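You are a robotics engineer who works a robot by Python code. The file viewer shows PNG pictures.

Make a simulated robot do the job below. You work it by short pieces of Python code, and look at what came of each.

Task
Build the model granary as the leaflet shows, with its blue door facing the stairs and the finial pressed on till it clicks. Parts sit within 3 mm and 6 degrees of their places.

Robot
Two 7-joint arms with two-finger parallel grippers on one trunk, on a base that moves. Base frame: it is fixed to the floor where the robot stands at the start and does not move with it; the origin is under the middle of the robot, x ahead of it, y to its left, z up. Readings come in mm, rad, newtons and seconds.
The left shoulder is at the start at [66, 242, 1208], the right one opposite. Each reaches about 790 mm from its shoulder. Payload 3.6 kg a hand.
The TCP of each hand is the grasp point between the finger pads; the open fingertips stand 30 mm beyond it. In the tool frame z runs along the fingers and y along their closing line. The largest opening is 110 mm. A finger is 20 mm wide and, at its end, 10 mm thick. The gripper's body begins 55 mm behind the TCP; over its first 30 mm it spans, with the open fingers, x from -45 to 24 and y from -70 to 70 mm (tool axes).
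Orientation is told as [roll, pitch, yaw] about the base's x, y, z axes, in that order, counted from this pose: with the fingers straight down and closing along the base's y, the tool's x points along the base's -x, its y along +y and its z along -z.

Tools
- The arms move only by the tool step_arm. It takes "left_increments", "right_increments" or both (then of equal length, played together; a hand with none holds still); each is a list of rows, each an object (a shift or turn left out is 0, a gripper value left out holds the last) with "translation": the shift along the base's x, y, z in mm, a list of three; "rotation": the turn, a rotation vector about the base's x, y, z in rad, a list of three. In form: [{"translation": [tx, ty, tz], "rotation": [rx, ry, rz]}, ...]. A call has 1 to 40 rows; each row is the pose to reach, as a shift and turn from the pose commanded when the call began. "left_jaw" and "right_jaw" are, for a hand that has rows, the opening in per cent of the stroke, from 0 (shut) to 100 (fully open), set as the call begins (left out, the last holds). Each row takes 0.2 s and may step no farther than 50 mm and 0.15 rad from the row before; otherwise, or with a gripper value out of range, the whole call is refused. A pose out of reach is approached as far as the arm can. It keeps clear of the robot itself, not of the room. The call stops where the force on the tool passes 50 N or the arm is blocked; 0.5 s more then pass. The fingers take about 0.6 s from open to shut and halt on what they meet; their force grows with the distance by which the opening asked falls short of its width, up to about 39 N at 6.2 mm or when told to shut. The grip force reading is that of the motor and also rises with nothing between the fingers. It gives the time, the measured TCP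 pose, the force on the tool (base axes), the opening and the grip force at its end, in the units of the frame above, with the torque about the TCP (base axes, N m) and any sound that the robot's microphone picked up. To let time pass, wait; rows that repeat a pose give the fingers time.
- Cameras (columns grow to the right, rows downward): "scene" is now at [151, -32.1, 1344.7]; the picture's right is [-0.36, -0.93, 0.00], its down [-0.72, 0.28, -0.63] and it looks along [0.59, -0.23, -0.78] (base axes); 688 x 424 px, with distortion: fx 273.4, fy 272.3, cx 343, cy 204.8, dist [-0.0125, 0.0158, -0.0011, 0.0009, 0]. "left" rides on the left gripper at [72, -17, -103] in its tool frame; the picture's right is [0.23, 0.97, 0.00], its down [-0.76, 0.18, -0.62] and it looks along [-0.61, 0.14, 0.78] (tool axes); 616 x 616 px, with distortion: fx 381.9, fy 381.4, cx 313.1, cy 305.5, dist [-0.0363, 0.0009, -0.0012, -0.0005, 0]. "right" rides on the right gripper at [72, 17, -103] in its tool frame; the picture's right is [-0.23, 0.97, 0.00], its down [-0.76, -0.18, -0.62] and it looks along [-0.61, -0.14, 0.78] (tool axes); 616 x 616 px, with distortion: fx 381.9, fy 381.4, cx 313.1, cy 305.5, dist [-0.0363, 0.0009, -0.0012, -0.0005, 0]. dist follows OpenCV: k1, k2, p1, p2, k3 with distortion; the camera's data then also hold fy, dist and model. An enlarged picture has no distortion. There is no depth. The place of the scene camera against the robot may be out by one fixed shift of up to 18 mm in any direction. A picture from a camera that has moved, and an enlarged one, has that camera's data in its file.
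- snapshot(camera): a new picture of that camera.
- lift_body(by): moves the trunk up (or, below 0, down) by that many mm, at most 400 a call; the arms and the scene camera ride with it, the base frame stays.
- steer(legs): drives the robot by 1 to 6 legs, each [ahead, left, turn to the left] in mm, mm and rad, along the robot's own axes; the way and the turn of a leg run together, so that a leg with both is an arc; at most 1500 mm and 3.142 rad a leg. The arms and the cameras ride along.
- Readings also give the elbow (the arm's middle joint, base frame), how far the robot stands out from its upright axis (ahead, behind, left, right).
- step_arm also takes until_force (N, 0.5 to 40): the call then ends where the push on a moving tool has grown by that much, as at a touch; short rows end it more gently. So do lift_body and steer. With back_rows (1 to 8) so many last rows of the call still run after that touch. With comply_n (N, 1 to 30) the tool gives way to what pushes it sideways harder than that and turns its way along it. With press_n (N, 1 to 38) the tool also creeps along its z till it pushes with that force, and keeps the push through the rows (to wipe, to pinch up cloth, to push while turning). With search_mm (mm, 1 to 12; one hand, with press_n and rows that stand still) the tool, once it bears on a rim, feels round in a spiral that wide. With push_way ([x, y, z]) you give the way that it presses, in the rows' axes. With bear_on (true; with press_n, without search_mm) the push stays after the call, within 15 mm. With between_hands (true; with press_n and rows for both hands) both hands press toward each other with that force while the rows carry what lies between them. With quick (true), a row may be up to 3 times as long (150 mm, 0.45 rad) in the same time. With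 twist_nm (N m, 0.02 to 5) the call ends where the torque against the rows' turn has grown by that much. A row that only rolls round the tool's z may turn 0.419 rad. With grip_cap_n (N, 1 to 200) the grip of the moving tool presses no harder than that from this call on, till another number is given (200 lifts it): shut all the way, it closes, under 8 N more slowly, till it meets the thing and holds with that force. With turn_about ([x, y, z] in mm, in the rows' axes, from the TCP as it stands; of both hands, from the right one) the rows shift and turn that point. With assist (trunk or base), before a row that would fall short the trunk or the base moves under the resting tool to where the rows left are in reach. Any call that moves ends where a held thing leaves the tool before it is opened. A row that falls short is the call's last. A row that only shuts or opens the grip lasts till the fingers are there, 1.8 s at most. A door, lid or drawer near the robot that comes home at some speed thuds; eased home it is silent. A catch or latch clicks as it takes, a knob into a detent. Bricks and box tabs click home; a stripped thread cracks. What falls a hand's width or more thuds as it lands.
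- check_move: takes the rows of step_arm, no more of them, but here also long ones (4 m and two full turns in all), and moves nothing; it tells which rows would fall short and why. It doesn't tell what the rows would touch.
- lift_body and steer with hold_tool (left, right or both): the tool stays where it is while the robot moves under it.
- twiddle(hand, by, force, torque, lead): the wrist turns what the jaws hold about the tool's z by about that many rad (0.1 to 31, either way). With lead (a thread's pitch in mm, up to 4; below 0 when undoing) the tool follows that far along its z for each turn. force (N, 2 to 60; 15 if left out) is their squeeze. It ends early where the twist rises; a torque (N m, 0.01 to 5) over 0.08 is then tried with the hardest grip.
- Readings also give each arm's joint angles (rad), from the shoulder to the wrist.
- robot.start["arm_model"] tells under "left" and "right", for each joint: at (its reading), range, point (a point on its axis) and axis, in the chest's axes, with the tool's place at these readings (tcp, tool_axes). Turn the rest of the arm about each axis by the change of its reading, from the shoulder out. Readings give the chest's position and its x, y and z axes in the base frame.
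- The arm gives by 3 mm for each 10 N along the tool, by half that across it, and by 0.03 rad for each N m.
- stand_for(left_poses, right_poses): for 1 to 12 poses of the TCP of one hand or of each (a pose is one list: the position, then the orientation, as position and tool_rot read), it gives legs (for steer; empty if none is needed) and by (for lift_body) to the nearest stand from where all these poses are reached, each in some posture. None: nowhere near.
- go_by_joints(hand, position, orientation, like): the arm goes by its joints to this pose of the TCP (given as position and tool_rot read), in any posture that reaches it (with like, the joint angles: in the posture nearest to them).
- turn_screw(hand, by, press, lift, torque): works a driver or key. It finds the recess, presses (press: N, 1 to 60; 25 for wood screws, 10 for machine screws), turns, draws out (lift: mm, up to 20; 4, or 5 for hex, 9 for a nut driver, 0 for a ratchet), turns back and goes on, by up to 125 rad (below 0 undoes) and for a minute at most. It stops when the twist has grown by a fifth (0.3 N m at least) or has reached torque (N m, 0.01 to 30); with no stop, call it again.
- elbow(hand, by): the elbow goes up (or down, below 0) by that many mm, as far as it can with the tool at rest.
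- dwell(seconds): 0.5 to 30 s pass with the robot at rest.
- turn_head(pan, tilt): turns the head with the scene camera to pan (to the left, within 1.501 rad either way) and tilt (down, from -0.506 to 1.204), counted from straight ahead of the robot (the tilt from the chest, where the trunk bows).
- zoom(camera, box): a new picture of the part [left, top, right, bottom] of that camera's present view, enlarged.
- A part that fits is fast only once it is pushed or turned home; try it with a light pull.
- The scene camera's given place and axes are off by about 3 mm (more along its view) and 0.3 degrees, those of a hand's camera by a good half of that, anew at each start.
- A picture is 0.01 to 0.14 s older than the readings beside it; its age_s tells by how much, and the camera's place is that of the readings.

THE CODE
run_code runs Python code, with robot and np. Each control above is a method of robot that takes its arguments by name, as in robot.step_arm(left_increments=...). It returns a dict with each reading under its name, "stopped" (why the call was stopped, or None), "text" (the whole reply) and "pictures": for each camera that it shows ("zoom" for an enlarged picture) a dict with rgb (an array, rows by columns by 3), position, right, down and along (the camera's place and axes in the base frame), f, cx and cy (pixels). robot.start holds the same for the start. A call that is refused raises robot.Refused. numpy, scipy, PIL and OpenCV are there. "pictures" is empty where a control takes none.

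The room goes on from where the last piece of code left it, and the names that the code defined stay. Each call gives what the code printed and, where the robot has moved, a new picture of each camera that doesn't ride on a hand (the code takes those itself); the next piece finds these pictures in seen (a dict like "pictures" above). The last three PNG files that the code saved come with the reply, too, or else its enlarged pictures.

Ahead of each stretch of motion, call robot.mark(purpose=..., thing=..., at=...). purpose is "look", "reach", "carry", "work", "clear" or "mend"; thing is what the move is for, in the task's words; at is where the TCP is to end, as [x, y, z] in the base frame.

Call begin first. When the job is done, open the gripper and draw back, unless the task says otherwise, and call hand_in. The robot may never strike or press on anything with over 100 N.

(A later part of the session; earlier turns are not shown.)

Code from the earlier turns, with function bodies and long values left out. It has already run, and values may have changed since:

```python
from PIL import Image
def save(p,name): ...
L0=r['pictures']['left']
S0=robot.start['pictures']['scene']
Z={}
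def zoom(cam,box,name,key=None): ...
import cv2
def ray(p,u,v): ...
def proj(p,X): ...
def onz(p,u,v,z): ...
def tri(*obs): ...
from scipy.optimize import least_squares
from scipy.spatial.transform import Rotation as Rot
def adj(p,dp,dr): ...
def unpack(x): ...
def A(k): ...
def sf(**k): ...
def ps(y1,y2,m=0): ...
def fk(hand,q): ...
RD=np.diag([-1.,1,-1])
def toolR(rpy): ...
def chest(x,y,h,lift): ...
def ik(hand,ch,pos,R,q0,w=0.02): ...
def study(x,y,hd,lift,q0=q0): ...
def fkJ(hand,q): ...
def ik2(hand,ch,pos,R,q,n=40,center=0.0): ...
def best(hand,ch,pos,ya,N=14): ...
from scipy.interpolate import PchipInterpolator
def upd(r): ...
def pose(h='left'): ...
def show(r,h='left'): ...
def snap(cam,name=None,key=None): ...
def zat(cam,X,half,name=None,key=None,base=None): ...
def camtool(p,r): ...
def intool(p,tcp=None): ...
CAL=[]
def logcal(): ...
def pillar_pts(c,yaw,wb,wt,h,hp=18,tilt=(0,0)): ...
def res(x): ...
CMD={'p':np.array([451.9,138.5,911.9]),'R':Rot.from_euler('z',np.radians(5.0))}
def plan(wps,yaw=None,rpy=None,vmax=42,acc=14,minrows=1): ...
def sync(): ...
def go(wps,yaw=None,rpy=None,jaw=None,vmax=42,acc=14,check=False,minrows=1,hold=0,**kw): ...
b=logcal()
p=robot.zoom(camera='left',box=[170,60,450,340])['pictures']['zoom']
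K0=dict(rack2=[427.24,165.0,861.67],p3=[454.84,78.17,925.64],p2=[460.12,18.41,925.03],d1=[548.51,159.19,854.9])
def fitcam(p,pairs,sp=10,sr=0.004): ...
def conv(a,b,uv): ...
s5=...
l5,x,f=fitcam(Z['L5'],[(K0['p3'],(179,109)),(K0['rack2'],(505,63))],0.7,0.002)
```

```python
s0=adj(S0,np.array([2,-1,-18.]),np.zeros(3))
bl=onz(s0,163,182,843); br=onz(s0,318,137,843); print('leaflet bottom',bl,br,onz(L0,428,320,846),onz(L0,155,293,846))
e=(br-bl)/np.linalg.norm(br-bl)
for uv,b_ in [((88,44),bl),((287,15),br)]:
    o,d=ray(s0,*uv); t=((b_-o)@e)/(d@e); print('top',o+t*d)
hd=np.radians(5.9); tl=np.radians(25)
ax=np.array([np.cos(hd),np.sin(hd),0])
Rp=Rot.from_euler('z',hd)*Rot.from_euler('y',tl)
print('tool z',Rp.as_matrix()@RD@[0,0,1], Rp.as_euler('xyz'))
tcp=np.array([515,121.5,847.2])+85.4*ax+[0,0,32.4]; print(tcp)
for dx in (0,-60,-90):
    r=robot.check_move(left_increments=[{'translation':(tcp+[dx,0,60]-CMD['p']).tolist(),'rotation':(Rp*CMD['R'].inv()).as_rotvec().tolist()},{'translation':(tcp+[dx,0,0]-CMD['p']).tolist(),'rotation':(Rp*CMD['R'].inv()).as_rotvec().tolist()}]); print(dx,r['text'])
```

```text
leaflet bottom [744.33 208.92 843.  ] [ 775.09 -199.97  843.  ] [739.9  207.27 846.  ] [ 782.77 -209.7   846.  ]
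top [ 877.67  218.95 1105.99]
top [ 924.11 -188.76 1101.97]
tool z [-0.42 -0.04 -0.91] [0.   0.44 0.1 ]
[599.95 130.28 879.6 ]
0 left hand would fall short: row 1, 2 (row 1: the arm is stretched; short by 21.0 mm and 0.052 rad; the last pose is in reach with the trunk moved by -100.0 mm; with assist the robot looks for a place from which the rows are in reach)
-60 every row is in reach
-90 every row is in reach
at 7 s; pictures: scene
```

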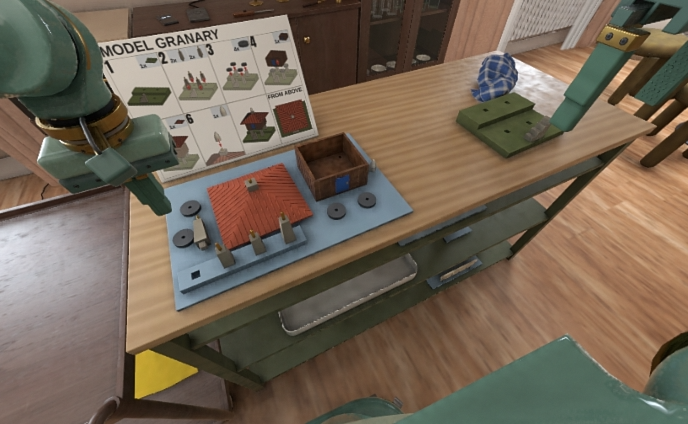

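```python
robot.mark(purpose='mend',thing='fallen tall pillar',at=tcp.tolist())
r=upd(robot.steer(legs=[[90,-60,0]])); show(r); sync()
dz=Rp.as_matrix()@RD@[0,0,1]
r=go([tcp-dz*90+[0,0,10],tcp-dz*32],rpy=Rp.as_euler('xyz'),jaw=16,check=True,vmax=35,acc=12)
b=logcal(); Z['L6']=b; save(b,'a.png')
zat('left',[560,126,860],110,'b.png','L6z',b)
zat('scene',[580,128,865],35,'c.png','S6');
```

```text
stop: None | t 9.2 pos [566.3, 59.1, 1047.8] rot deg [-0.06, -0.06, 4.81] F [0.2, -0.2, 0.1] M [0.03, -0.05, 0.01] gap 0.0 gf 30.4
   q [1.84, 0.546, -1.662, 1.763, 2.272, -1.855, 1.883] elbow [436.0, 315.7, 1245.7] chest [137.3, -60.4, 1209.9] base [95.6, -62.3, -0.001]
stop: None | t 11.5 pos [613.6, 131.3, 907.9] rot deg [0.34, 25.1, 5.96] F [-0.1, -0.6, 0.2] M [-0.02, 0.0, 0.0] gap 16.1 gf 0.0
   q [1.52, 0.408, -1.693, 1.016, 2.496, -2.035, 1.382] elbow [452.1, 277.5, 1151.7] chest [137.5, -60.5, 1209.9] base [95.4, -62.2, -0.001]
    left joints allow a turn about the tool's z of : [4.887, -1.92]
   cmd [613.4  131.67 908.6 ] meas-cmd [ 0.2  -0.37 -0.7 ]
cam in tool [  71.01  -18.79 -101.68] [-0.608, 0.1406, 0.7814]
at 11 s; pictures: scene, a.png, b.png, c.png
```

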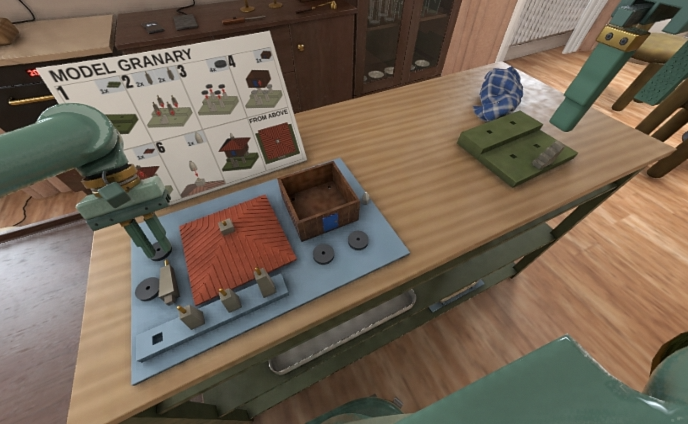

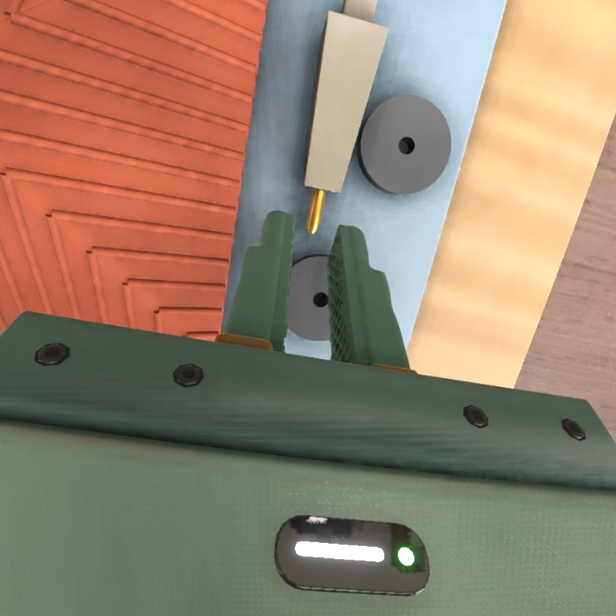

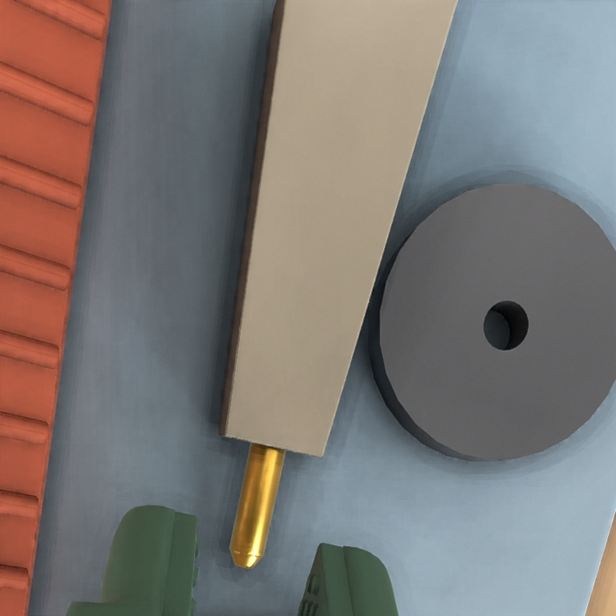

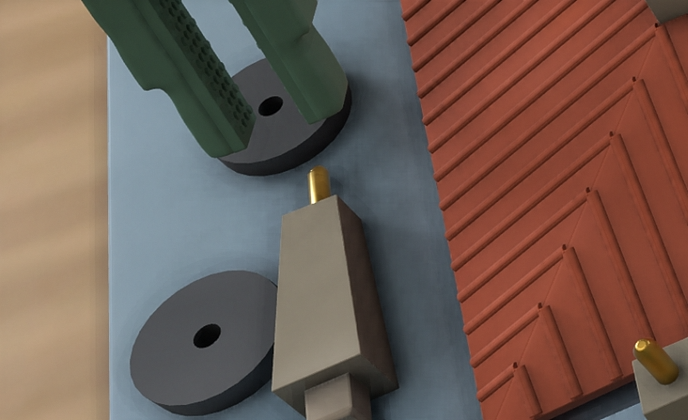

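```python
allc=[camtool(L0,robot.start)]+CAL
Rc=Rot.from_matrix([np.array(c[1]).T for c in allc]).mean().as_matrix()  # columns right,down,along in tool
print(Rc.T.round(4).tolist(), np.mean([c[0] for c in allc],0))
CT={'p':np.array([72.,-17,-103]),'R':Rc}
def ct(p,CT=CT):
    q={k:v for k,v in p.items()}; q['position']=CT['p']; q['right'],q['down'],q['along']=CT['R'].T; return q
fo=[('L_box',(358,374),-110,1),('L_roof',(521,450),110,1),('L_roof',(473,537),110,-1),('L1_f',(484,162),48,1),('L1_f',(446,262),48,-1),('L1_f',(159,92),-48,1),('L6z',(195,515),-16.1,1),('L6z',(321,544),16.1,1),('L2_P4',(527,184),48,1),('L2_P4',(474,323),48,-1),('L2_P4',(93,92),-48,1)]
def f(x):
    c={'p':x[:3],'R':Rot.from_rotvec(x[5:8]).as_matrix()@Rc}
    return np.r_[np.concatenate([proj(ct(Z[k],c),[sx*x[4],g/2+np.sign(g)*x[3],30])-uv for k,uv,g,sx in fo]),x[5:8]/0.003]
s=least_squares(f,np.r_[72,-17,-103,.5,9.5,0,0,0]); print(s.x[:5],np.degrees(s.x[5:]),s.fun.round(1))
p=robot.zoom(camera='left',box=[290,0,460,110])['pictures']['zoom']; Z['L6b']=p; save(p,'a.png')
```

```text
[[0.2276, 0.9738, 0.0002], [-0.7617, 0.1781, -0.623], [-0.6067, 0.1416, 0.7822]] [  72.15  -17.98 -102.38]
[  73.04  -16.   -104.92    1.08    9.68] [ 0.03 -0.03  0.17] [-0.3 -2.5 -1.2 -1.6  0.5 -0.  -0.  -0.  -0.5  2.2  0.4  0.7  0.7  1.3  1.1 -0.7 -0.8  1.1  0.8 -1.3 -0.6  0.5  0.2 -0.2  1. ]
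at 11 s; pictures: a.png
```

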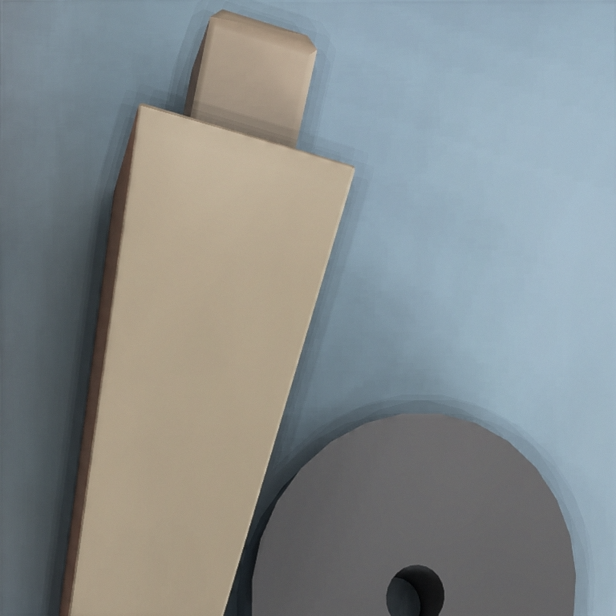

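```python
CT={'p':s.x[:3].copy(),'R':Rot.from_rotvec(s.x[5:8]).as_matrix()@Rc}
def cw(p,tcp=None):
    P,R=tcp or p['tcp']; M=R.as_matrix()@RD; q=dict(p)
    q['position']=P+M@CT['p']; q['right'],q['down'],q['along']=(M@CT['R']).T; return q
tc=pose()
a=cw(Z['L6z'],tc); bb=cw(Z['L6b'],tc)
WB,WT,HT,HP=23.15,15.45,63.2,20.0
def lying(x):
    R=(Rot.from_euler('z',x[3])*Rot.from_euler('y',np.pi/2+np.arctan((WB-WT)/2/HT))).as_matrix()
    return {k:x[:3]+R@v for k,v in pillar_pts(np.zeros(3),0,WB,WT,HT,HP).items()}
def f(x):
    m=lying(x)
    return np.concatenate([proj(bb,m['bFR'])-(140,104),proj(bb,m['bFL'])-(354,168),proj(a,m['tFR'])-(227,436),proj(a,m['tFL'])-(324,456),proj(a,m['pin'])-(246,566)])
s2=least_squares(f,[515,121,861,0.1]); print(s2.x[:3],np.degrees(s2.x[3]),s2.fun.round(1)); m=lying(s2.x)
for k in m: print(k,m[k])
print('D1',onz(a,506,325,859),[onz(a,*uv,859) for uv in [(379,320),(512,183),(497,459),(484,325),(528,325)]],'D2',onz(cw(Z['L6'],tc),320.5,299.5,859))
```

```text
[515.86 123.1  861.65] 6.182203877699945 [ 1.5  1.1 -1.1 -1.5  0.3 -0.7 -0.5  0.3 -0.4  1. ]
bFR [517.81 111.67 873.2 ]
tFR [579.88 122.27 865.52]
bFL [515.32 134.69 873.2 ]
tFL [578.22 137.63 865.52]
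bBL [513.92 134.54 850.1 ]
tBL [577.28 137.53 850.1 ]
bBR [516.41 111.52 850.1 ]
tBR [578.95 122.17 850.1 ]
pin [598.43 132.05 856.59]
D1 [549.23 160.44 859.  ] [array([555.14, 140.45, 859.  ]), array([529.61, 153.87, 859.  ]), array([569.07, 166.48, 859.  ]), array([550.39, 156.99, 859.  ]), array([548.07, 163.91, 859.  ])] D2 [626.69 145.06 859.  ]
at 11 s; pictures: none, as the robot has not moved
```

```python
hd=np.radians(6.2); ax=np.array([np.cos(hd),np.sin(hd),0])
tgt=np.array([515.86,123.1,850.1])+86.1*ax+[0,0,32.4]
d=tgt-tc[0]; print(d)
robot.mark(purpose='mend',thing='fallen tall pillar',at=tgt.tolist())
r=go([CMD['p']+d],vmax=8,acc=5,until_force=4)
if r['stopped']: sync()
b=logcal(); Z['L7']=b
p=robot.zoom(camera='left',box=[230,90,410,270])['pictures']['zoom']; p['tcp']=pose(); Z['L7z']=p; save(p,'a.png')
zat('scene',[590,130,862],22,'b.png','S7');
```

```text
[-12.14   1.1  -25.4 ]
stop: None | t 13.2 pos [599.7, 132.4, 882.2] rot deg [0.34, 25.04, 5.9] F [0.6, 0.0, -0.3] M [0.01, -0.01, -0.01] gap 16.1 gf 0.1
   q [1.471, 0.435, -1.691, 1.063, 2.429, -1.97, 1.367] elbow [442.9, 285.4, 1139.1] chest [137.5, -60.5, 1209.9] base [95.4, -62.2, -0.001]
    left joints allow a turn about the tool's z of : [4.887, -1.92]
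   cmd [601.26 132.77 883.2 ] meas-cmd [-1.56 -0.37 -1.  ]
cam in tool [  70.99  -16.6  -102.03] [-0.6064, 0.1409, 0.7826]
at 13 s; pictures: scene, a.png, b.png
```

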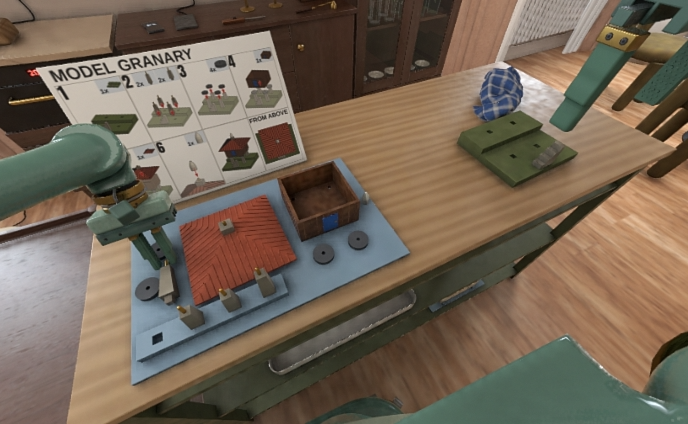

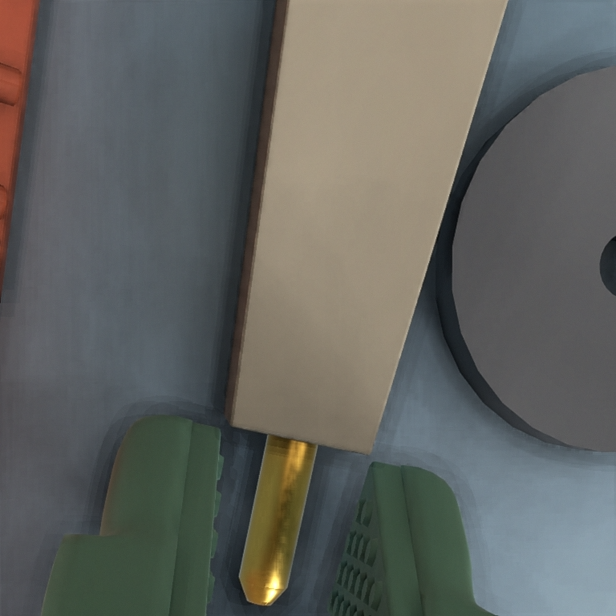

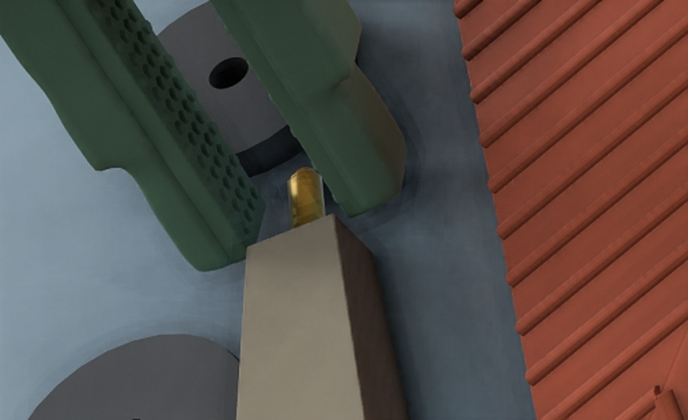

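```python
r=go([CMD['p']],jaw=0,grip_cap_n=22,hold=2)
def hz(box,name=None,key=None):
    p=robot.zoom(camera='left',box=box)['pictures']['zoom']; p['tcp']=pose(); p['cmd']=(CMD['p'].copy(),CMD['R'])
    if name: save(p,name)
    if key: Z[key]=p
    return p
hz([210,0,480,270],'a.png','L8')
r=go([CMD['p']+[0,0,10]],vmax=5,acc=4,hold=5)
hz([210,0,480,270],'b.png','L9')
zat('scene',[560,130,868],35,'c.png','S9');
```

```text
stop: None | t 14.3 pos [600.1, 132.3, 882.1] rot deg [0.34, 25.15, 6.02] F [-0.8, -0.7, 1.6] M [-0.01, -0.02, 0.01] gap 4.6 gf 20.5
   q [1.471, 0.431, -1.691, 1.058, 2.431, -1.972, 1.365] elbow [443.4, 284.4, 1138.6] chest [137.4, -60.5, 1209.9] base [95.4, -62.2, -0.001]
    left_mean force : [-0.04, -0.04, 0.24]
    right_mean force : [-0.12, -0.04, -0.03]
    left joints allow a turn about the tool's z of : [4.887, -1.92]
   cmd [601.26 132.77 883.2 ] meas-cmd [-1.16 -0.47 -1.1 ]
stop: None | t 16.0 pos [600.4, 131.9, 891.0] rot deg [0.34, 25.15, 6.02] F [-0.3, 0.1, -0.6] M [0.02, -0.03, -0.05] gap 4.6 gf 20.1
   q [1.491, 0.442, -1.693, 1.084, 2.449, -1.986, 1.389] elbow [444.9, 286.5, 1145.9] chest [137.5, -60.4, 1209.9] base [95.4, -62.2, -0.001]
    left_mean force : [0.12, 0.26, -0.26]
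    right_mean force : [0.03, 0.12, 0.0]
    left joints allow a turn about the tool's z of : [4.887, -1.92]
   cmd [601.26 132.77 893.2 ] meas-cmd [-0.86 -0.87 -2.2 ]
at 16 s; pictures: scene, a.png, b.png, c.png
```

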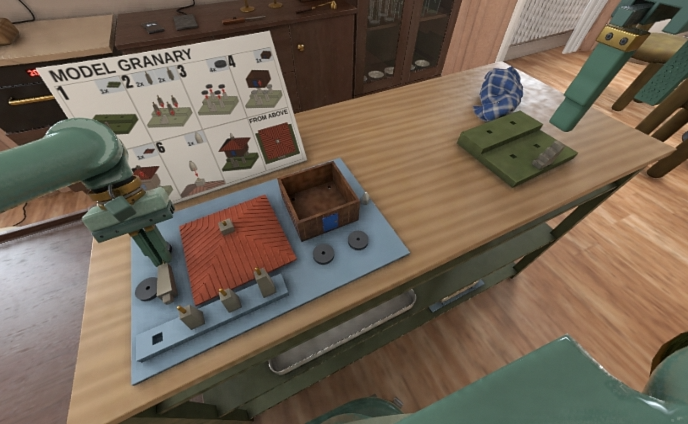

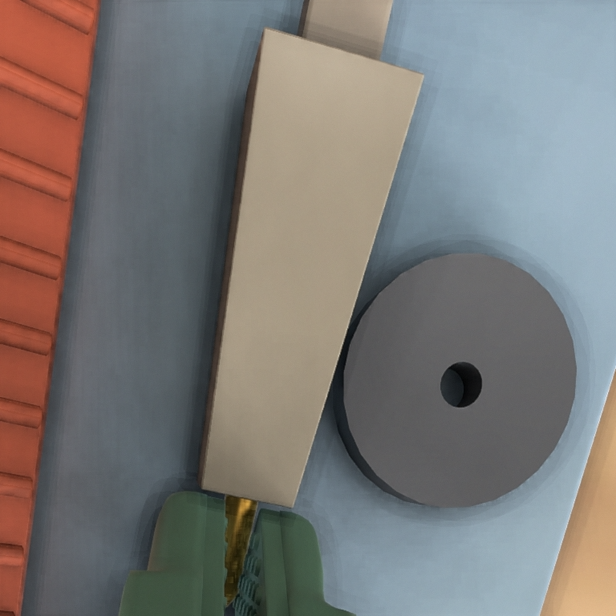

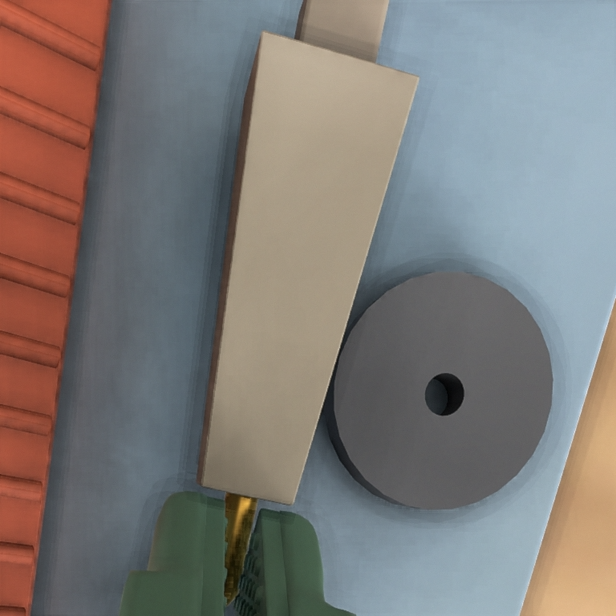

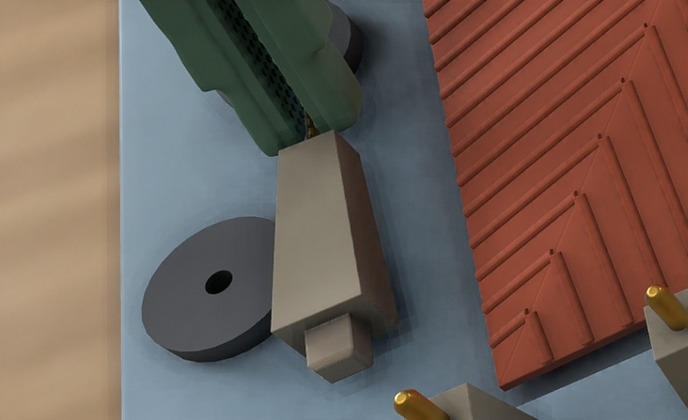

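```python
r=upd(robot.dwell(seconds=3)); show(r)
hz([210,0,480,270],'a.png','L10')
d=cv2.absdiff(Z['L9']['rgb'],Z['L10']['rgb']); Image.fromarray(np.clip(d.astype(int)*4,0,255).astype(np.uint8)).save('b.png')
```

```text
stop: None | t 19.0 pos [600.3, 131.9, 891.0] rot deg [0.34, 25.15, 6.02] F [0.5, -0.4, -0.2] M [-0.03, -0.04, 0.0] gap 4.6 gf 20.4
   q [1.491, 0.442, -1.693, 1.084, 2.449, -1.986, 1.389] elbow [444.9, 286.5, 1145.9] chest [137.5, -60.4, 1209.9] base [95.4, -62.2, -0.001]
    left_mean force : [-0.22, -0.11, -0.65]
    right_mean force : [-0.03, 0.03, 0.06]
at 19 s; pictures: scene, a.png, b.png
```

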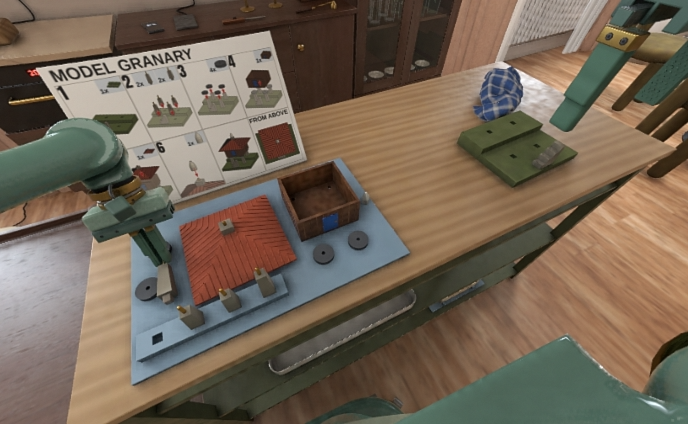

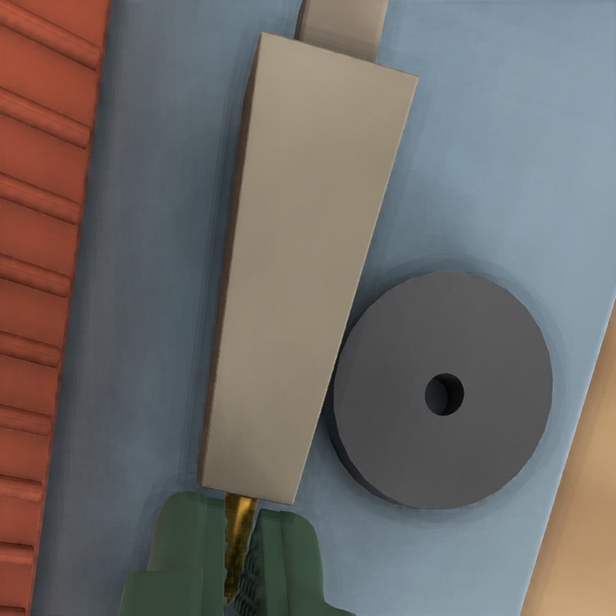

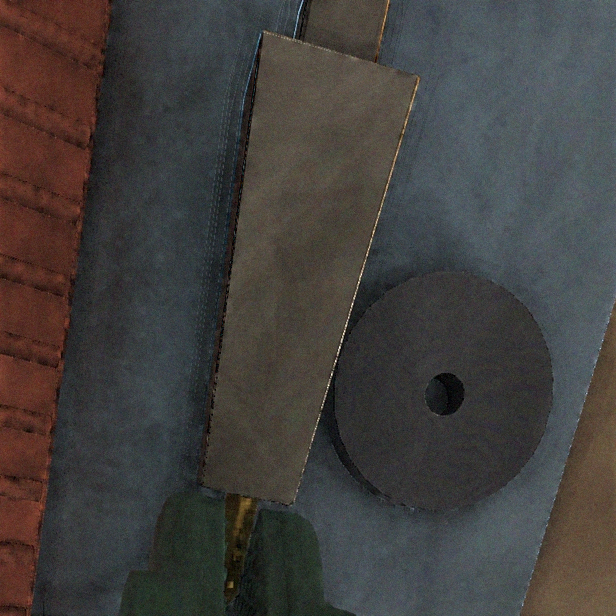

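```python
def rows_from(poses):
    return [{'translation':(np.array(p)-CMD['p']).tolist(),'rotation':(R*CMD['R'].inv()).as_rotvec().tolist()} for p,R in poses]
def play(poses,jaw=None,check=True,**kw):
    rows=rows_from(poses)
    if check:
        t=robot.check_move(left_increments=rows)['text']
        if 'every row is in reach' not in t: print('NOT MOVED:',t); raise SystemExit
    if jaw is not None: kw['left_jaw']=jaw/1.1
    r=upd(robot.step_arm(left_increments=rows,**kw)); show(r)
    CMD['p'],CMD['R']=np.array(poses[-1][0],float),poses[-1][1]
    if r['stopped']: sync()
    print('   cmd',CMD['p'],'meas-cmd',pose()[0]-CMD['p'])
    return r
def sm(t): t=np.clip(t,0,1); return t*t*(3-2*t)
p0=CMD['p'].copy(); e0=CMD['R'].as_euler('xyz'); e1=np.radians([0,-67,-64]); p1=np.array([520,100,1075.])
N=24; poses=[]
for i in range(1,N+1):
    t=i/N; a=sm((t-0.15)/0.85)
    p=np.r_[p0[:2]+(p1-p0)[:2]*a, p0[2]+(p1-p0)[2]*sm(t/0.6)]
    poses.append((p,Rot.from_euler('xyz',e0+(e1-e0)*a)))
M0=CMD['R'].as_matrix()@RD; ten=M0.T@(np.array([503,121,871])-p0)
for i,(p,R) in enumerate(poses):
    M=R.as_matrix()@RD
    if i%3==2: print(i,p,'tenon',p+M@ten,'cam',p+M@CT['p'],'step rot',(R*poses[i-1][1].inv()).magnitude().round(3))
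print(robot.check_move(left_increments=rows_from(poses))['text'])
rel=np.array([90,-60,0])
print(robot.check_move(left_increments=rows_from(poses+[(rel+[445,84,1010],poses[-1][1]),(rel+[445,84,955],poses[-1][1]),(rel+[435,110,1000],poses[-1][1])]))['text'])
```

```text
Traceback (most recent call last):
  File "code30", line 24, in <module>
    if i%3==2: print(i,p,'tenon',p+M@ten,'cam',p+M@CT['p'],'step rot',(R*poses[i-1][1].inv()).magnitude().round(3))
                                                                      ^^^^^^^^^^^^^^^^^^^^^^^^^^^^^^^^^^^^^^^^^
AttributeError: 'float' object has no attribute 'round'
at 19 s; pictures: none, as the robot has not moved
```

```python
for i,(p,R) in enumerate(poses):
    M=R.as_matrix()@RD
    if i%3==2: print(i,p,'tenon',p+M@ten,'cam',p+M@CT['p'],'step rot',round((R*poses[i-1][1].inv()).magnitude(),3))
print(robot.check_move(left_increments=rows_from(poses))['text'])
rel=np.array([90,-60,0])
print(robot.check_move(left_increments=rows_from(poses+[(rel+[445,84,1010],poses[-1][1]),(rel+[445,84,955],poses[-1][1]),(rel+[435,110,1000],poses[-1][1])]))['text'])
```

```text
2 [601.26 132.77 913.59] tenon [503.   121.   891.38] cam [ 581.16  114.6  1039.55] step rot 0.0
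5 [598.15 131.51 961.59] tenon [501.   124.43 933.35] cam [ 569.55  113.87 1085.97] step rot 0.05
8 [ 587.19  127.09 1017.48] tenon [498.48 135.12 968.98] cam [ 530.21  117.19 1132.61] step rot 0.108
11 [ 571.27  120.68 1061.53] tenon [505.2  142.88 987.86] cam [ 482.63  135.73 1153.82] step rot 0.141
14 [ 553.49  113.51 1075.  ] tenon [519.82 135.28 981.85] cam [ 450.42  166.6  1131.2 ] step rot 0.147
17 [ 536.95  106.84 1075.  ] tenon [530.5  111.9  973.91] cam [ 442.31  192.72 1091.36] step rot 0.129
20 [ 524.75  101.92 1075.  ] tenon [531.55  86.99 974.92] cam [ 447.22  203.81 1060.62] step rot 0.084
23 [ 520.  100. 1075.] tenon [529.8   76.25 976.89] cam [ 450.76  205.44 1048.76] step rot 0.014
every row is in reach
every row is in reach
at 19 s; pictures: scene
```

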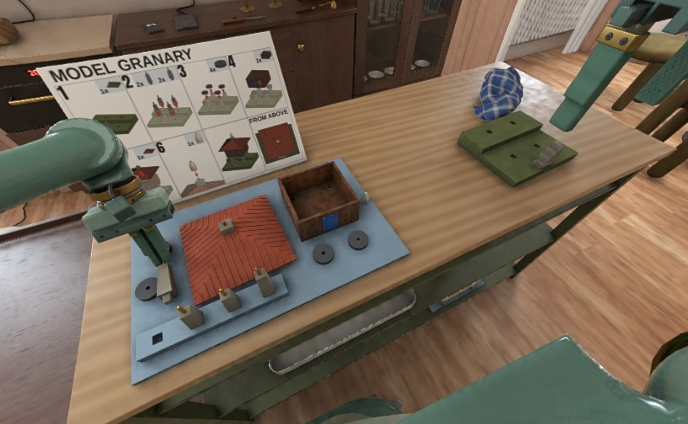

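```python
robot.mark(purpose='carry',thing='tall pillar',at=[582,-678,955])
r=play(poses,check=False)
hz([210,0,480,270],'a.png','L11')
zat('scene',[530,78,1020],50,'b.png','S11')
robot.mark(purpose='look',thing='the way to the base plate',at=CMD['p'].tolist())
r=upd(robot.turn_head(pan=-1.3,tilt=0.85)); print(r['head pan, tilt'])
```

```text
stop: None | t 24.1 pos [520.1, 98.8, 1073.8] rot deg [0.0, -67.15, -63.77] F [-0.3, 0.2, -0.1] M [0.0, -0.01, -0.01] gap 4.6 gf 20.2
   q [1.061, 1.304, -1.096, 2.295, 1.84, -0.49, -0.269] elbow [252.2, 475.5, 1154.5] chest [137.4, -60.3, 1209.9] base [95.4, -62.2, -0.001]
    left joints allow a turn about the tool's z of : [2.793, -3.316]
   cmd [ 520.  100. 1075.] meas-cmd [ 0.1 -1.2 -1.2]
[-1.299, 0.852]
at 26 s; pictures: scene, a.png, b.png
```

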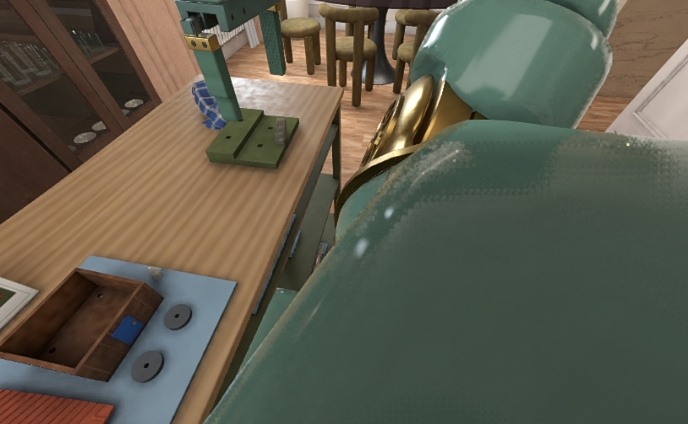

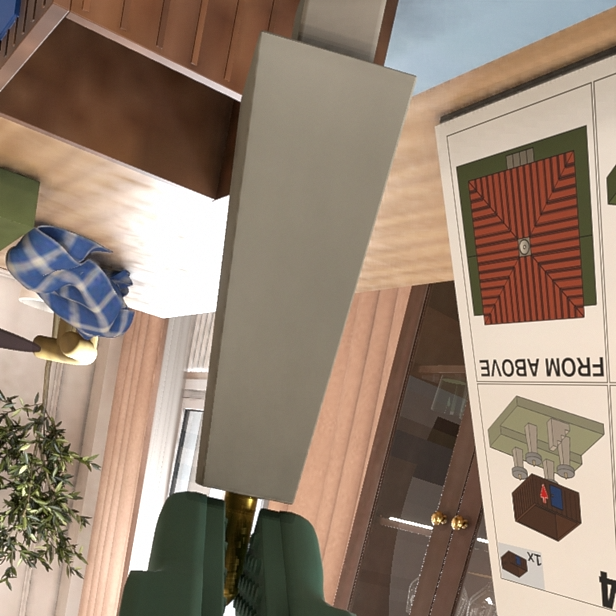

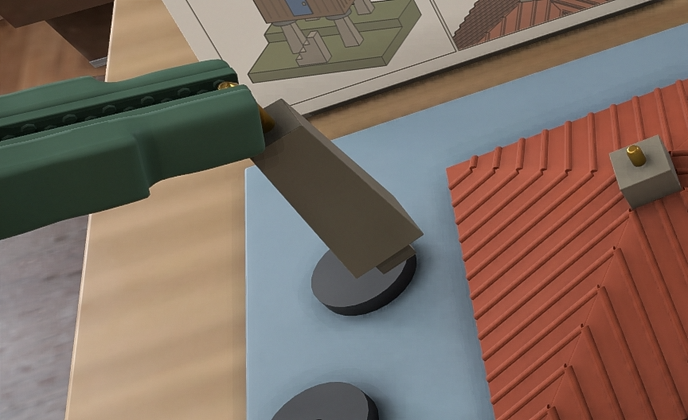

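```python
robot.mark(purpose='carry',thing='tall pillar',at=[582,-678,955])
r=upd(robot.steer(legs=[[45,-545,0],[0,0,-0.349]])); show(r); sync()
r=upd(robot.turn_head(pan=0.12,tilt=0.89)); sync()
b=snap('scene'); Z['S12']=b; print(b['position'],r['chest axes'])
zat('scene',[620,-742,870],75,'a.png','S12z',b)
snap('left','b.png','L12'); Z['L12']['tcp']=pose()
```

```text
stop: None | t 30.4 pos [595.4, -607.0, 1074.2] rot deg [0.11, -67.09, -83.59] F [-0.2, -0.6, -1.0] M [-0.04, -0.02, -0.02] gap 4.6 gf 20.3
   q [1.063, 1.304, -1.096, 2.293, 1.84, -0.494, -0.265] elbow [468.4, -160.9, 1154.7] chest [179.5, -628.7, 1210.2] base [134.7, -610.4, -0.342]
[ 286.6 -655.3 1344.8] [[0.933, -0.3365, -0.1274], [0.3393, 0.9407, 0.0], [0.1199, -0.0432, 0.9918]]
at 32 s; pictures: scene, a.png, b.png
```

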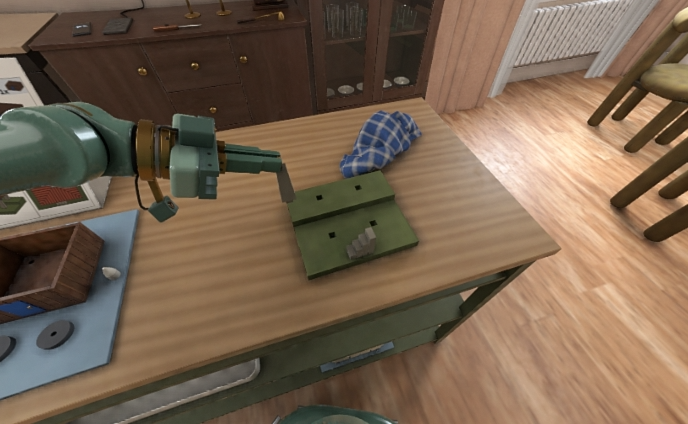

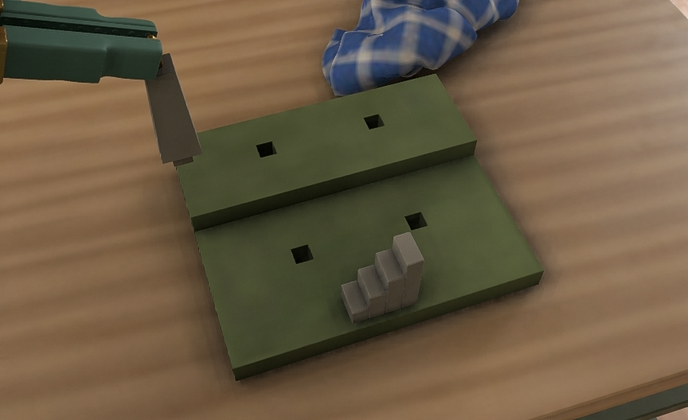

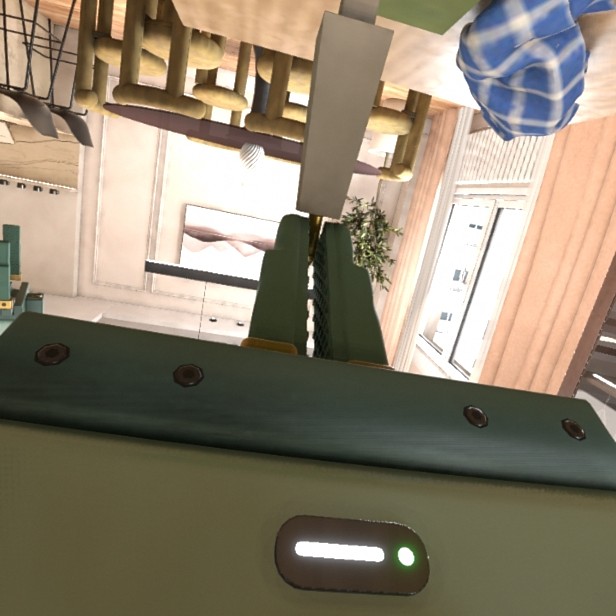

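```python
def sz(box,name=None,key=None):
    p=robot.zoom(camera='scene',box=box)['pictures']['zoom']
    if name: save(p,name)
    if key: Z[key]=p
    return p
sz([285,168,425,280],'a.png','S13')
sz([255,145,325,210],'b.png','S13p')
hz([240,0,470,230],'c.png','L13');
```

```text
at 32 s; pictures: a.png, b.png, c.png
```

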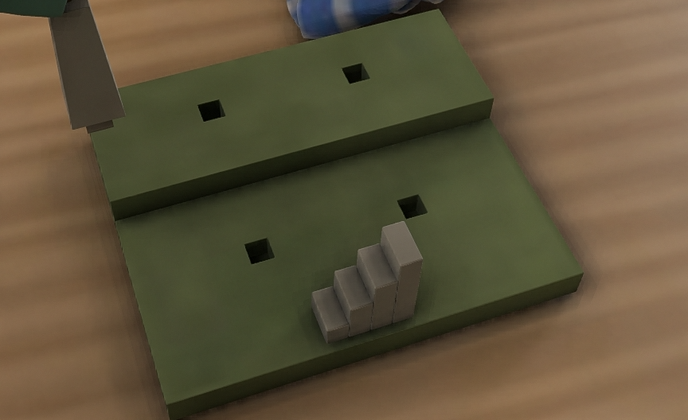

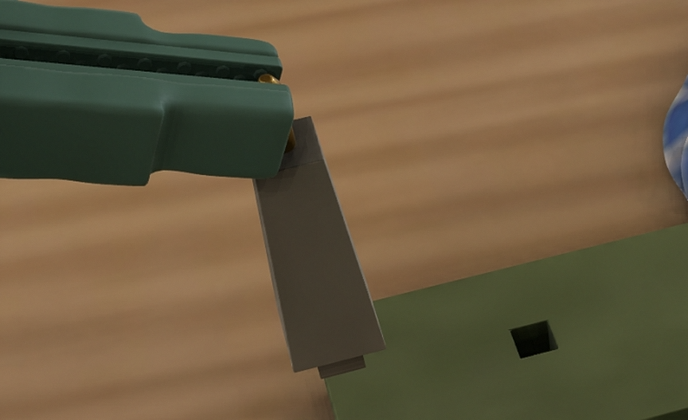

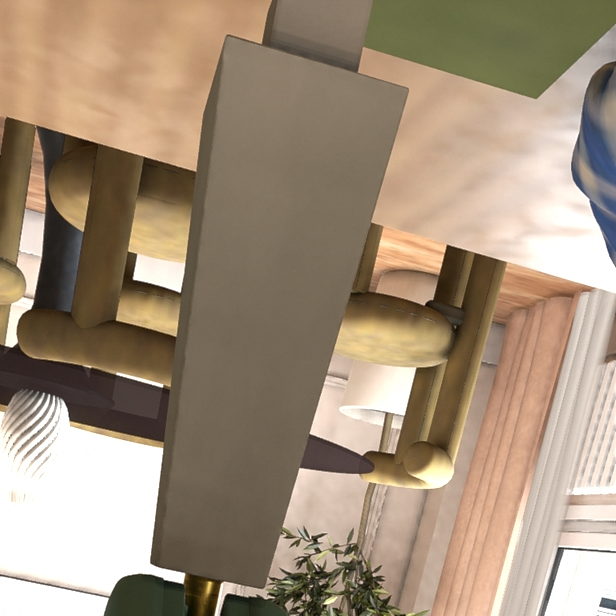

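```python
def base_pts(b):
    cx,cy,z,yaw,sp,sw,dz,hw,xf,xs,xb=b
    R=Rot.from_euler('z',yaw).as_matrix(); c=np.array([cx,cy,z]); o={}
    for n,(sx,sy) in {'FR':(-1,-1),'FL':(-1,1),'BL':(1,1),'BR':(1,-1)}.items():
        cc=np.array([sx*sp/2,sy*sp/2,dz*(sx>0)]); o[n]=c+R@cc
        for m,(ax_,ay) in {'fr':(-1,-1),'fl':(-1,1),'bl':(1,1),'br':(1,-1)}.items(): o[n+m]=c+R@(cc+[ax_*sw/2,ay*sw/2,0])
    for s_,sy in(('L',1),('R',-1)):
        o['lowF'+s_]=c+R@[xf,sy*hw,0]; o['lowB'+s_]=c+R@[xs,sy*hw,0]; o['upF'+s_]=c+R@[xs,sy*hw,dz]; o['upB'+s_]=c+R@[xb,sy*hw,dz]
    return o
def pil(x,h=HT):
    R=Rot.from_rotvec([x[4],x[5],0]).as_matrix()@Rot.from_euler('z',x[3]).as_matrix()
    o={k:x[:3]+R@v for k,v in pillar_pts(np.zeros(3),0,WB,WT,h,HP).items()}; o['ten']=x[:3]+R@[0,0,-12]; return o
oS13=dict(FLbl=(244,243),FLbr=(267,238),FLfr=(274,259),FLfl=(250,264),FRbl=(397,199),FRbr=(418,194),FRfr=(427,213),FRfl=(405,218),BLbl=(197,104),BLbr=(219,99),BLfr=(225,117),BLfl=(202,122),BRbl=(342,67),BRbr=(362,63),BRfr=(369,79),BRfl=(348,84),upFL=(111,203),upFR=(493,99),upBR=(440,9),lowFL=(167,406),lowFR=(584,274),lowBL=(115,221),lowBR=(490,120))
oSb=dict(BL=(217,131),BR=(330,91),FL=(329,242),FR=(443,198),upBL=(82,133),upBR=(366,37),upFR=(476,98),upFL=(184,206),lowFL=(342,355),lowBR=(461,126),lowBL=(174,234))
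oLp=dict(bFL=(226,35),bBL=(409,88),tFL=(159,566),tBL=(265,586),tFR=(151,562))
oSp=dict(bFL=(294,372),bFR=(385,349),tFR=(326,160),tBR=(311,116),pin=(266,78))
l13=cw(Z['L13'])
def f(x):
    B=base_pts(x[:11]); Pm=pil(x[11:17]); r=[]
    s1=adj(Z['S13'],x[17:20],x[20:23]); s2=adj(Z['S13p'],x[17:20],x[20:23]); s3=adj(Z['S_base'],x[23:26],x[26:29])
    for n,uv in oS13.items(): r+=list(proj(s1,B[n])-uv)
    for n,uv in oSb.items(): r+=list(proj(s3,B[n])-uv)
    for n,uv in oLp.items(): r+=list(proj(l13,Pm[n])-uv)
    for n,uv in oSp.items(): r+=list(proj(s2,Pm[n])-uv)
    r+=list((proj(l13,B['upBR'])-(537,98))/3)
    r+=list((x[17:20]-[2,-1,-16])/2.5)+list(x[20:23]/0.004)+list((x[23:26]-[2,-1,-16])/2.5)+list(x[26:29]/0.004)
    return np.array(r)
x0=np.r_[633,-740,865,0.11,90,14.5,18,115,-115,-12,65, 598,-630,990,0.11,0,0, 2,-1,-16,0,0,0, 2,-1,-16,0,0,0]
s=least_squares(f,x0,x_scale='jac'); x=s.x
BP=x[:11].copy(); print('base',x[:11],np.degrees(x[3])); print('pillar',x[11:14],np.degrees(x[14:17]))
print('scene',x[17:20],np.degrees(x[20:23]),x[23:26],np.degrees(x[26:29])); print(s.fun.round(1))
B=base_pts(BP); print({k:B[k] for k in('FL','FR','BL','BR')}); PX=x[11:17].copy(); SC=(x[17:20].copy(),x[20:23].copy())
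print('tenon - tcp',pil(PX)['ten']-pose()[0])
```

```text
base [ 635.47 -741.51  862.38    0.11   89.55   13.31   17.48  113.87 -114.83   -0.58   78.34] 6.030594965840066
pillar [ 597.66 -633.73  988.39] [ 5.53 -0.59  0.41]
scene [  3.67  -0.77 -15.81] [ 0.01 -0.02 -0.08] [  1.4   -2.19 -15.2 ] [-0.03 -0.15 -0.12]
[-0.7  1.3 -0.4 -0.4  0.2 -1.7  0.6  0.2 -0.8  1.4  0.1  0.1  0.5 -0.5  0.4  1.  -0.2  1.  -0.2  0.4  0.3 -1.1  1.  -0.4 -0.8  1.1 -0.1 -0.2  1.  -0.7  1.1 -0.3 -0.5
 -0.1  0.9 -0.1 -1.1  0.6 -0.5 -0.2 -0.4 -0.   0.   0.2 -0.4 -1.8 -0.2 -0.3 -0.5  0.3 -0.4 -0.3 -0.1 -1.2  0.1 -0.1  0.2 -0.2  0.7  0.9  1.7 -0.  -0.   0.9 -0.5  0.1
 -0.8 -0.4  1.8 -0.2 -1.9 -0.7  0.  -0.4 -0.9  1.1  1.   0.3  0.3 -0.  -0.1 -0.  -1.7 -0.2  0.4  0.1  1.1  0.   0.2 -0.1  0.7  0.1  0.1  0.1 -0.1 -0.4 -0.2 -0.5  0.3
 -0.2 -0.7 -0.5]
{'FL': array([ 586.24, -701.69,  862.38]), 'FR': array([ 595.64, -790.74,  862.38]), 'BL': array([ 675.29, -692.28,  879.86]), 'BR': array([ 684.69, -781.33,  879.86])}
tenon - tcp [  2.37 -27.05 -97.81]
at 32 s; pictures: none, as the robot has not moved
```

```python
dR=Rot.from_euler('z',BP[3]-PX[3])*Rot.from_rotvec([-PX[4],-PX[5],0])
off=dR.apply(pil(PX)['ten']-pose()[0])
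tgt=B['FL']+[0,0,12]-off
print(tgt)
r=go([tgt+[2,6,35],tgt],rpy=(dR*CMD['R']).as_euler('xyz'),vmax=25,acc=8,check=True)
sz([285,168,425,280],'a.png','S14')
sz([300,195,360,250],'b.png','S14p')
hz([230,0,500,230],'c.png','L14');
```

```text
[ 582.93 -675.67  972.45]
stop: None | t 34.4 pos [581.9, -676.2, 972.2] rot deg [0.63, -66.69, -83.65] F [-0.5, 0.3, 0.1] M [0.02, 0.04, -0.02] gap 4.6 gf 20.0
   q [0.883, 0.995, -1.189, 2.155, 1.19, -0.424, 0.061] elbow [494.0, -224.0, 1076.9] chest [179.2, -629.0, 1210.2] base [134.7, -610.4, -0.34]
    left joints allow a turn about the tool's z of : [5.585, -3.142]
   cmd [ 582.93 -675.67  972.45] meas-cmd [-1.03 -0.53 -0.25]
at 34 s; pictures: scene, a.png, b.png, c.png
```

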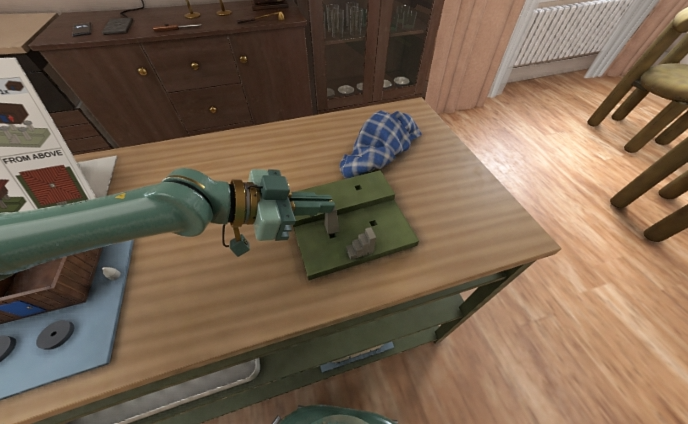

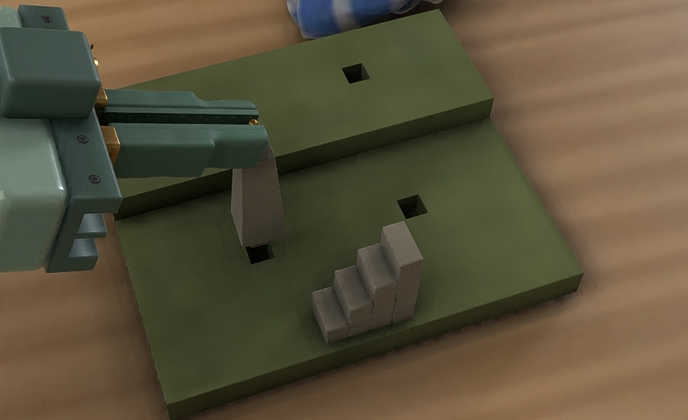

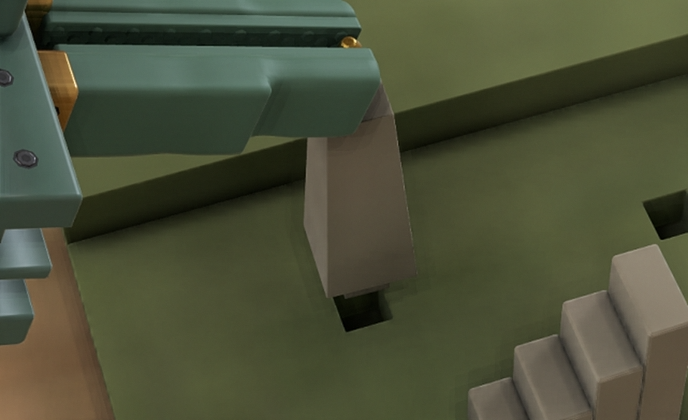

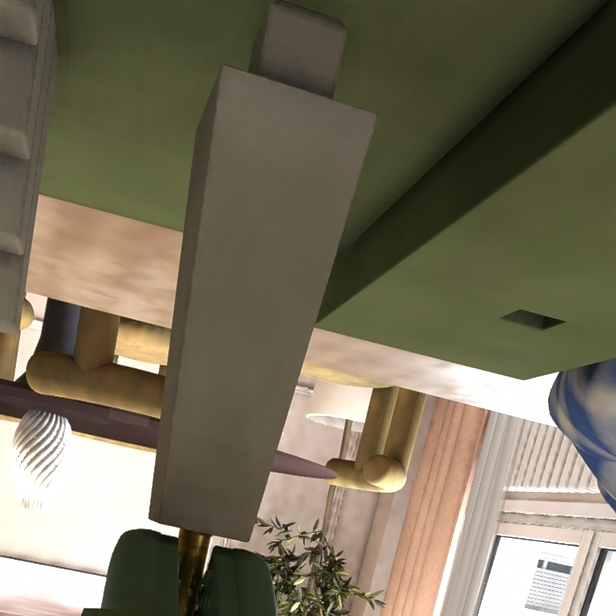

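```python
def linedist(p,A_,B_,uv):
    a,b=proj(p,A_),proj(p,B_); d=(b-a)/np.linalg.norm(b-a); w=np.array(uv)-a; return d[0]*w[1]-d[1]*w[0]
l14=cw(Z['L14'])
oLp2=dict(bFL=(221,65),bBL=(376,114),tFL=(157,523),tBL=(249,542),tFR=(149,519))
oLb2=dict(BRfr=(501,318),BRfl=(521,309),BRbl=(566,321),BRbr=(542,329),upBR=(524,379))
oSp2=dict(bFL=(329,297),bFR=(415,277),bBL=(304,224),tFR=(394,113),pin=(349,41))
oSb2=dict(FLfl=(346,332),FLfr=(392,320),FRbl=(642,202),FRfl=(661,240))
def f(x):
    B=base_pts(x[:11]); Pm=pil(x[11:17]); r=[]
    s1=adj(Z['S14'],x[17:20],x[20:23]); s2=adj(Z['S14p'],x[17:20],x[20:23]); s3=adj(Z['S_base'],x[23:26],x[26:29]); l=adj(l14,np.zeros(3),x[29:32])
    for n,uv in oS13.items(): r+=list(proj(s1,B[n])-uv)
    for n,uv in oSb.items(): r+=list(proj(s3,B[n])-uv)
    for n,uv in oLp2.items(): r+=list(proj(l,Pm[n])-uv)
    for n,uv in oLb2.items(): r+=list(proj(l,B[n])-uv)
    for n,uv in oSp2.items(): r+=list(proj(s2,Pm[n])-uv)
    for n,uv in oSb2.items(): r+=list(proj(s2,B[n])-uv)
    mid=lambda a,b:(B[a]+B[b])/2
    for uv in [(341,253),(611,0)]: r.append(linedist(l,mid('lowBL','lowBR'),B['lowBR'],uv)/2)
    for uv in [(316,328),(616,121)]: r.append(linedist(l,mid('upFL','upFR'),B['upFR'],uv)/2)
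    for uv in [(38,194),(184,231)]: r.append(linedist(l,B['lowFR'],B['lowBR'],uv))
    r+=list((x[17:20]-[2,-1,-16])/2.5)+list(x[20:23]/0.004)+list((x[23:26]-[2,-1,-16])/2.5)+list(x[26:29]/0.004)+list(x[29:32]/0.003)
    return np.array(r)
x0=np.r_[BP,586,-702,886,0.11,0,0, 2,-1,-16,0,0,0, 2,-1,-16,0,0,0,0,0,0]
s=least_squares(f,x0,x_scale='jac'); x=s.x
BP=x[:11].copy(); print('base',x[:11],np.degrees(x[3])); print('pillar',x[11:14],np.degrees(x[14:17]))
print('scene',x[17:20],np.degrees(x[20:23]),x[23:26],np.degrees(x[26:29]),np.degrees(x[29:32])); print(s.fun.round(1))
B=base_pts(BP); print({k:B[k] for k in('FL','FR','BL','BR')}); PX=x[11:17].copy(); SC=(x[17:20].copy(),x[20:23].copy())
print('socket - tenon',B['FL']-pil(PX)['ten'])
```

```text
base [ 634.11 -740.93  862.61    0.1    89.41   13.01   18.01  113.74 -114.46    0.38   78.78] 5.957000715607049
pillar [ 585.5  -701.72  887.27] [ 4.1   0.28 -0.17]
scene [  1.13  -0.13 -17.62] [ 0.04 -0.28 -0.15] [  0.45  -1.69 -15.08] [ 0.02 -0.26 -0.17] [-0.28 -0.17  0.12]
[-0.1  1.8 -0.3  0.3  0.2 -1.5  1.   0.2 -0.2  1.9  0.2  0.7  0.5 -0.3  0.8  1.   0.3  1.2 -0.1  0.7  0.2 -1.3  1.4 -0.6 -0.3  1.3  0.   0.1  1.  -0.8  1.5 -0.5 -0.8
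 -1.7  0.6 -1.5 -1.1  0.2 -0.5 -0.4 -0.1 -0.3 -0.1 -0.6 -0.8 -2.5  0.6 -0.1  0.3  0.4  0.1  0.4  0.3 -0.5  0.2 -0.2  0.3 -0.4  0.1  0.1  1.1 -0.9  0.1  1.2 -1.4  0.1
 -1.6 -0.3  1.2  0.1 -0.6 -0.1  1.1  0.6 -1.1  0.5  0.4 -0.  -1.6  0.7  1.1  0.3  1.   0.3  0.2  0.9 -0.3  0.3 -1.1  1.2  1.2 -1.4  0.4  1.7 -0.4  1.   0.6  0.1 -1.2
 -0.1 -0.  -1.9 -0.1  0.8 -0.7 -0.2  0.8  1.2 -1.4 -5.6  1.  -0.4 -0.3  0.3 -0.6  0.2 -1.2 -0.6 -0.6 -0.3  0.4  0.1 -1.1 -0.7 -1.7 -1.   0.7]
{'FL': array([ 585.  , -701.1 ,  862.61]), 'FR': array([ 594.28, -790.03,  862.61]), 'BL': array([ 673.93, -691.82,  880.62]), 'BR': array([ 683.21, -780.75,  880.62])}
socket - tenon [ -0.54   0.56 -12.66]
at 34 s; pictures: none, as the robot has not moved
```

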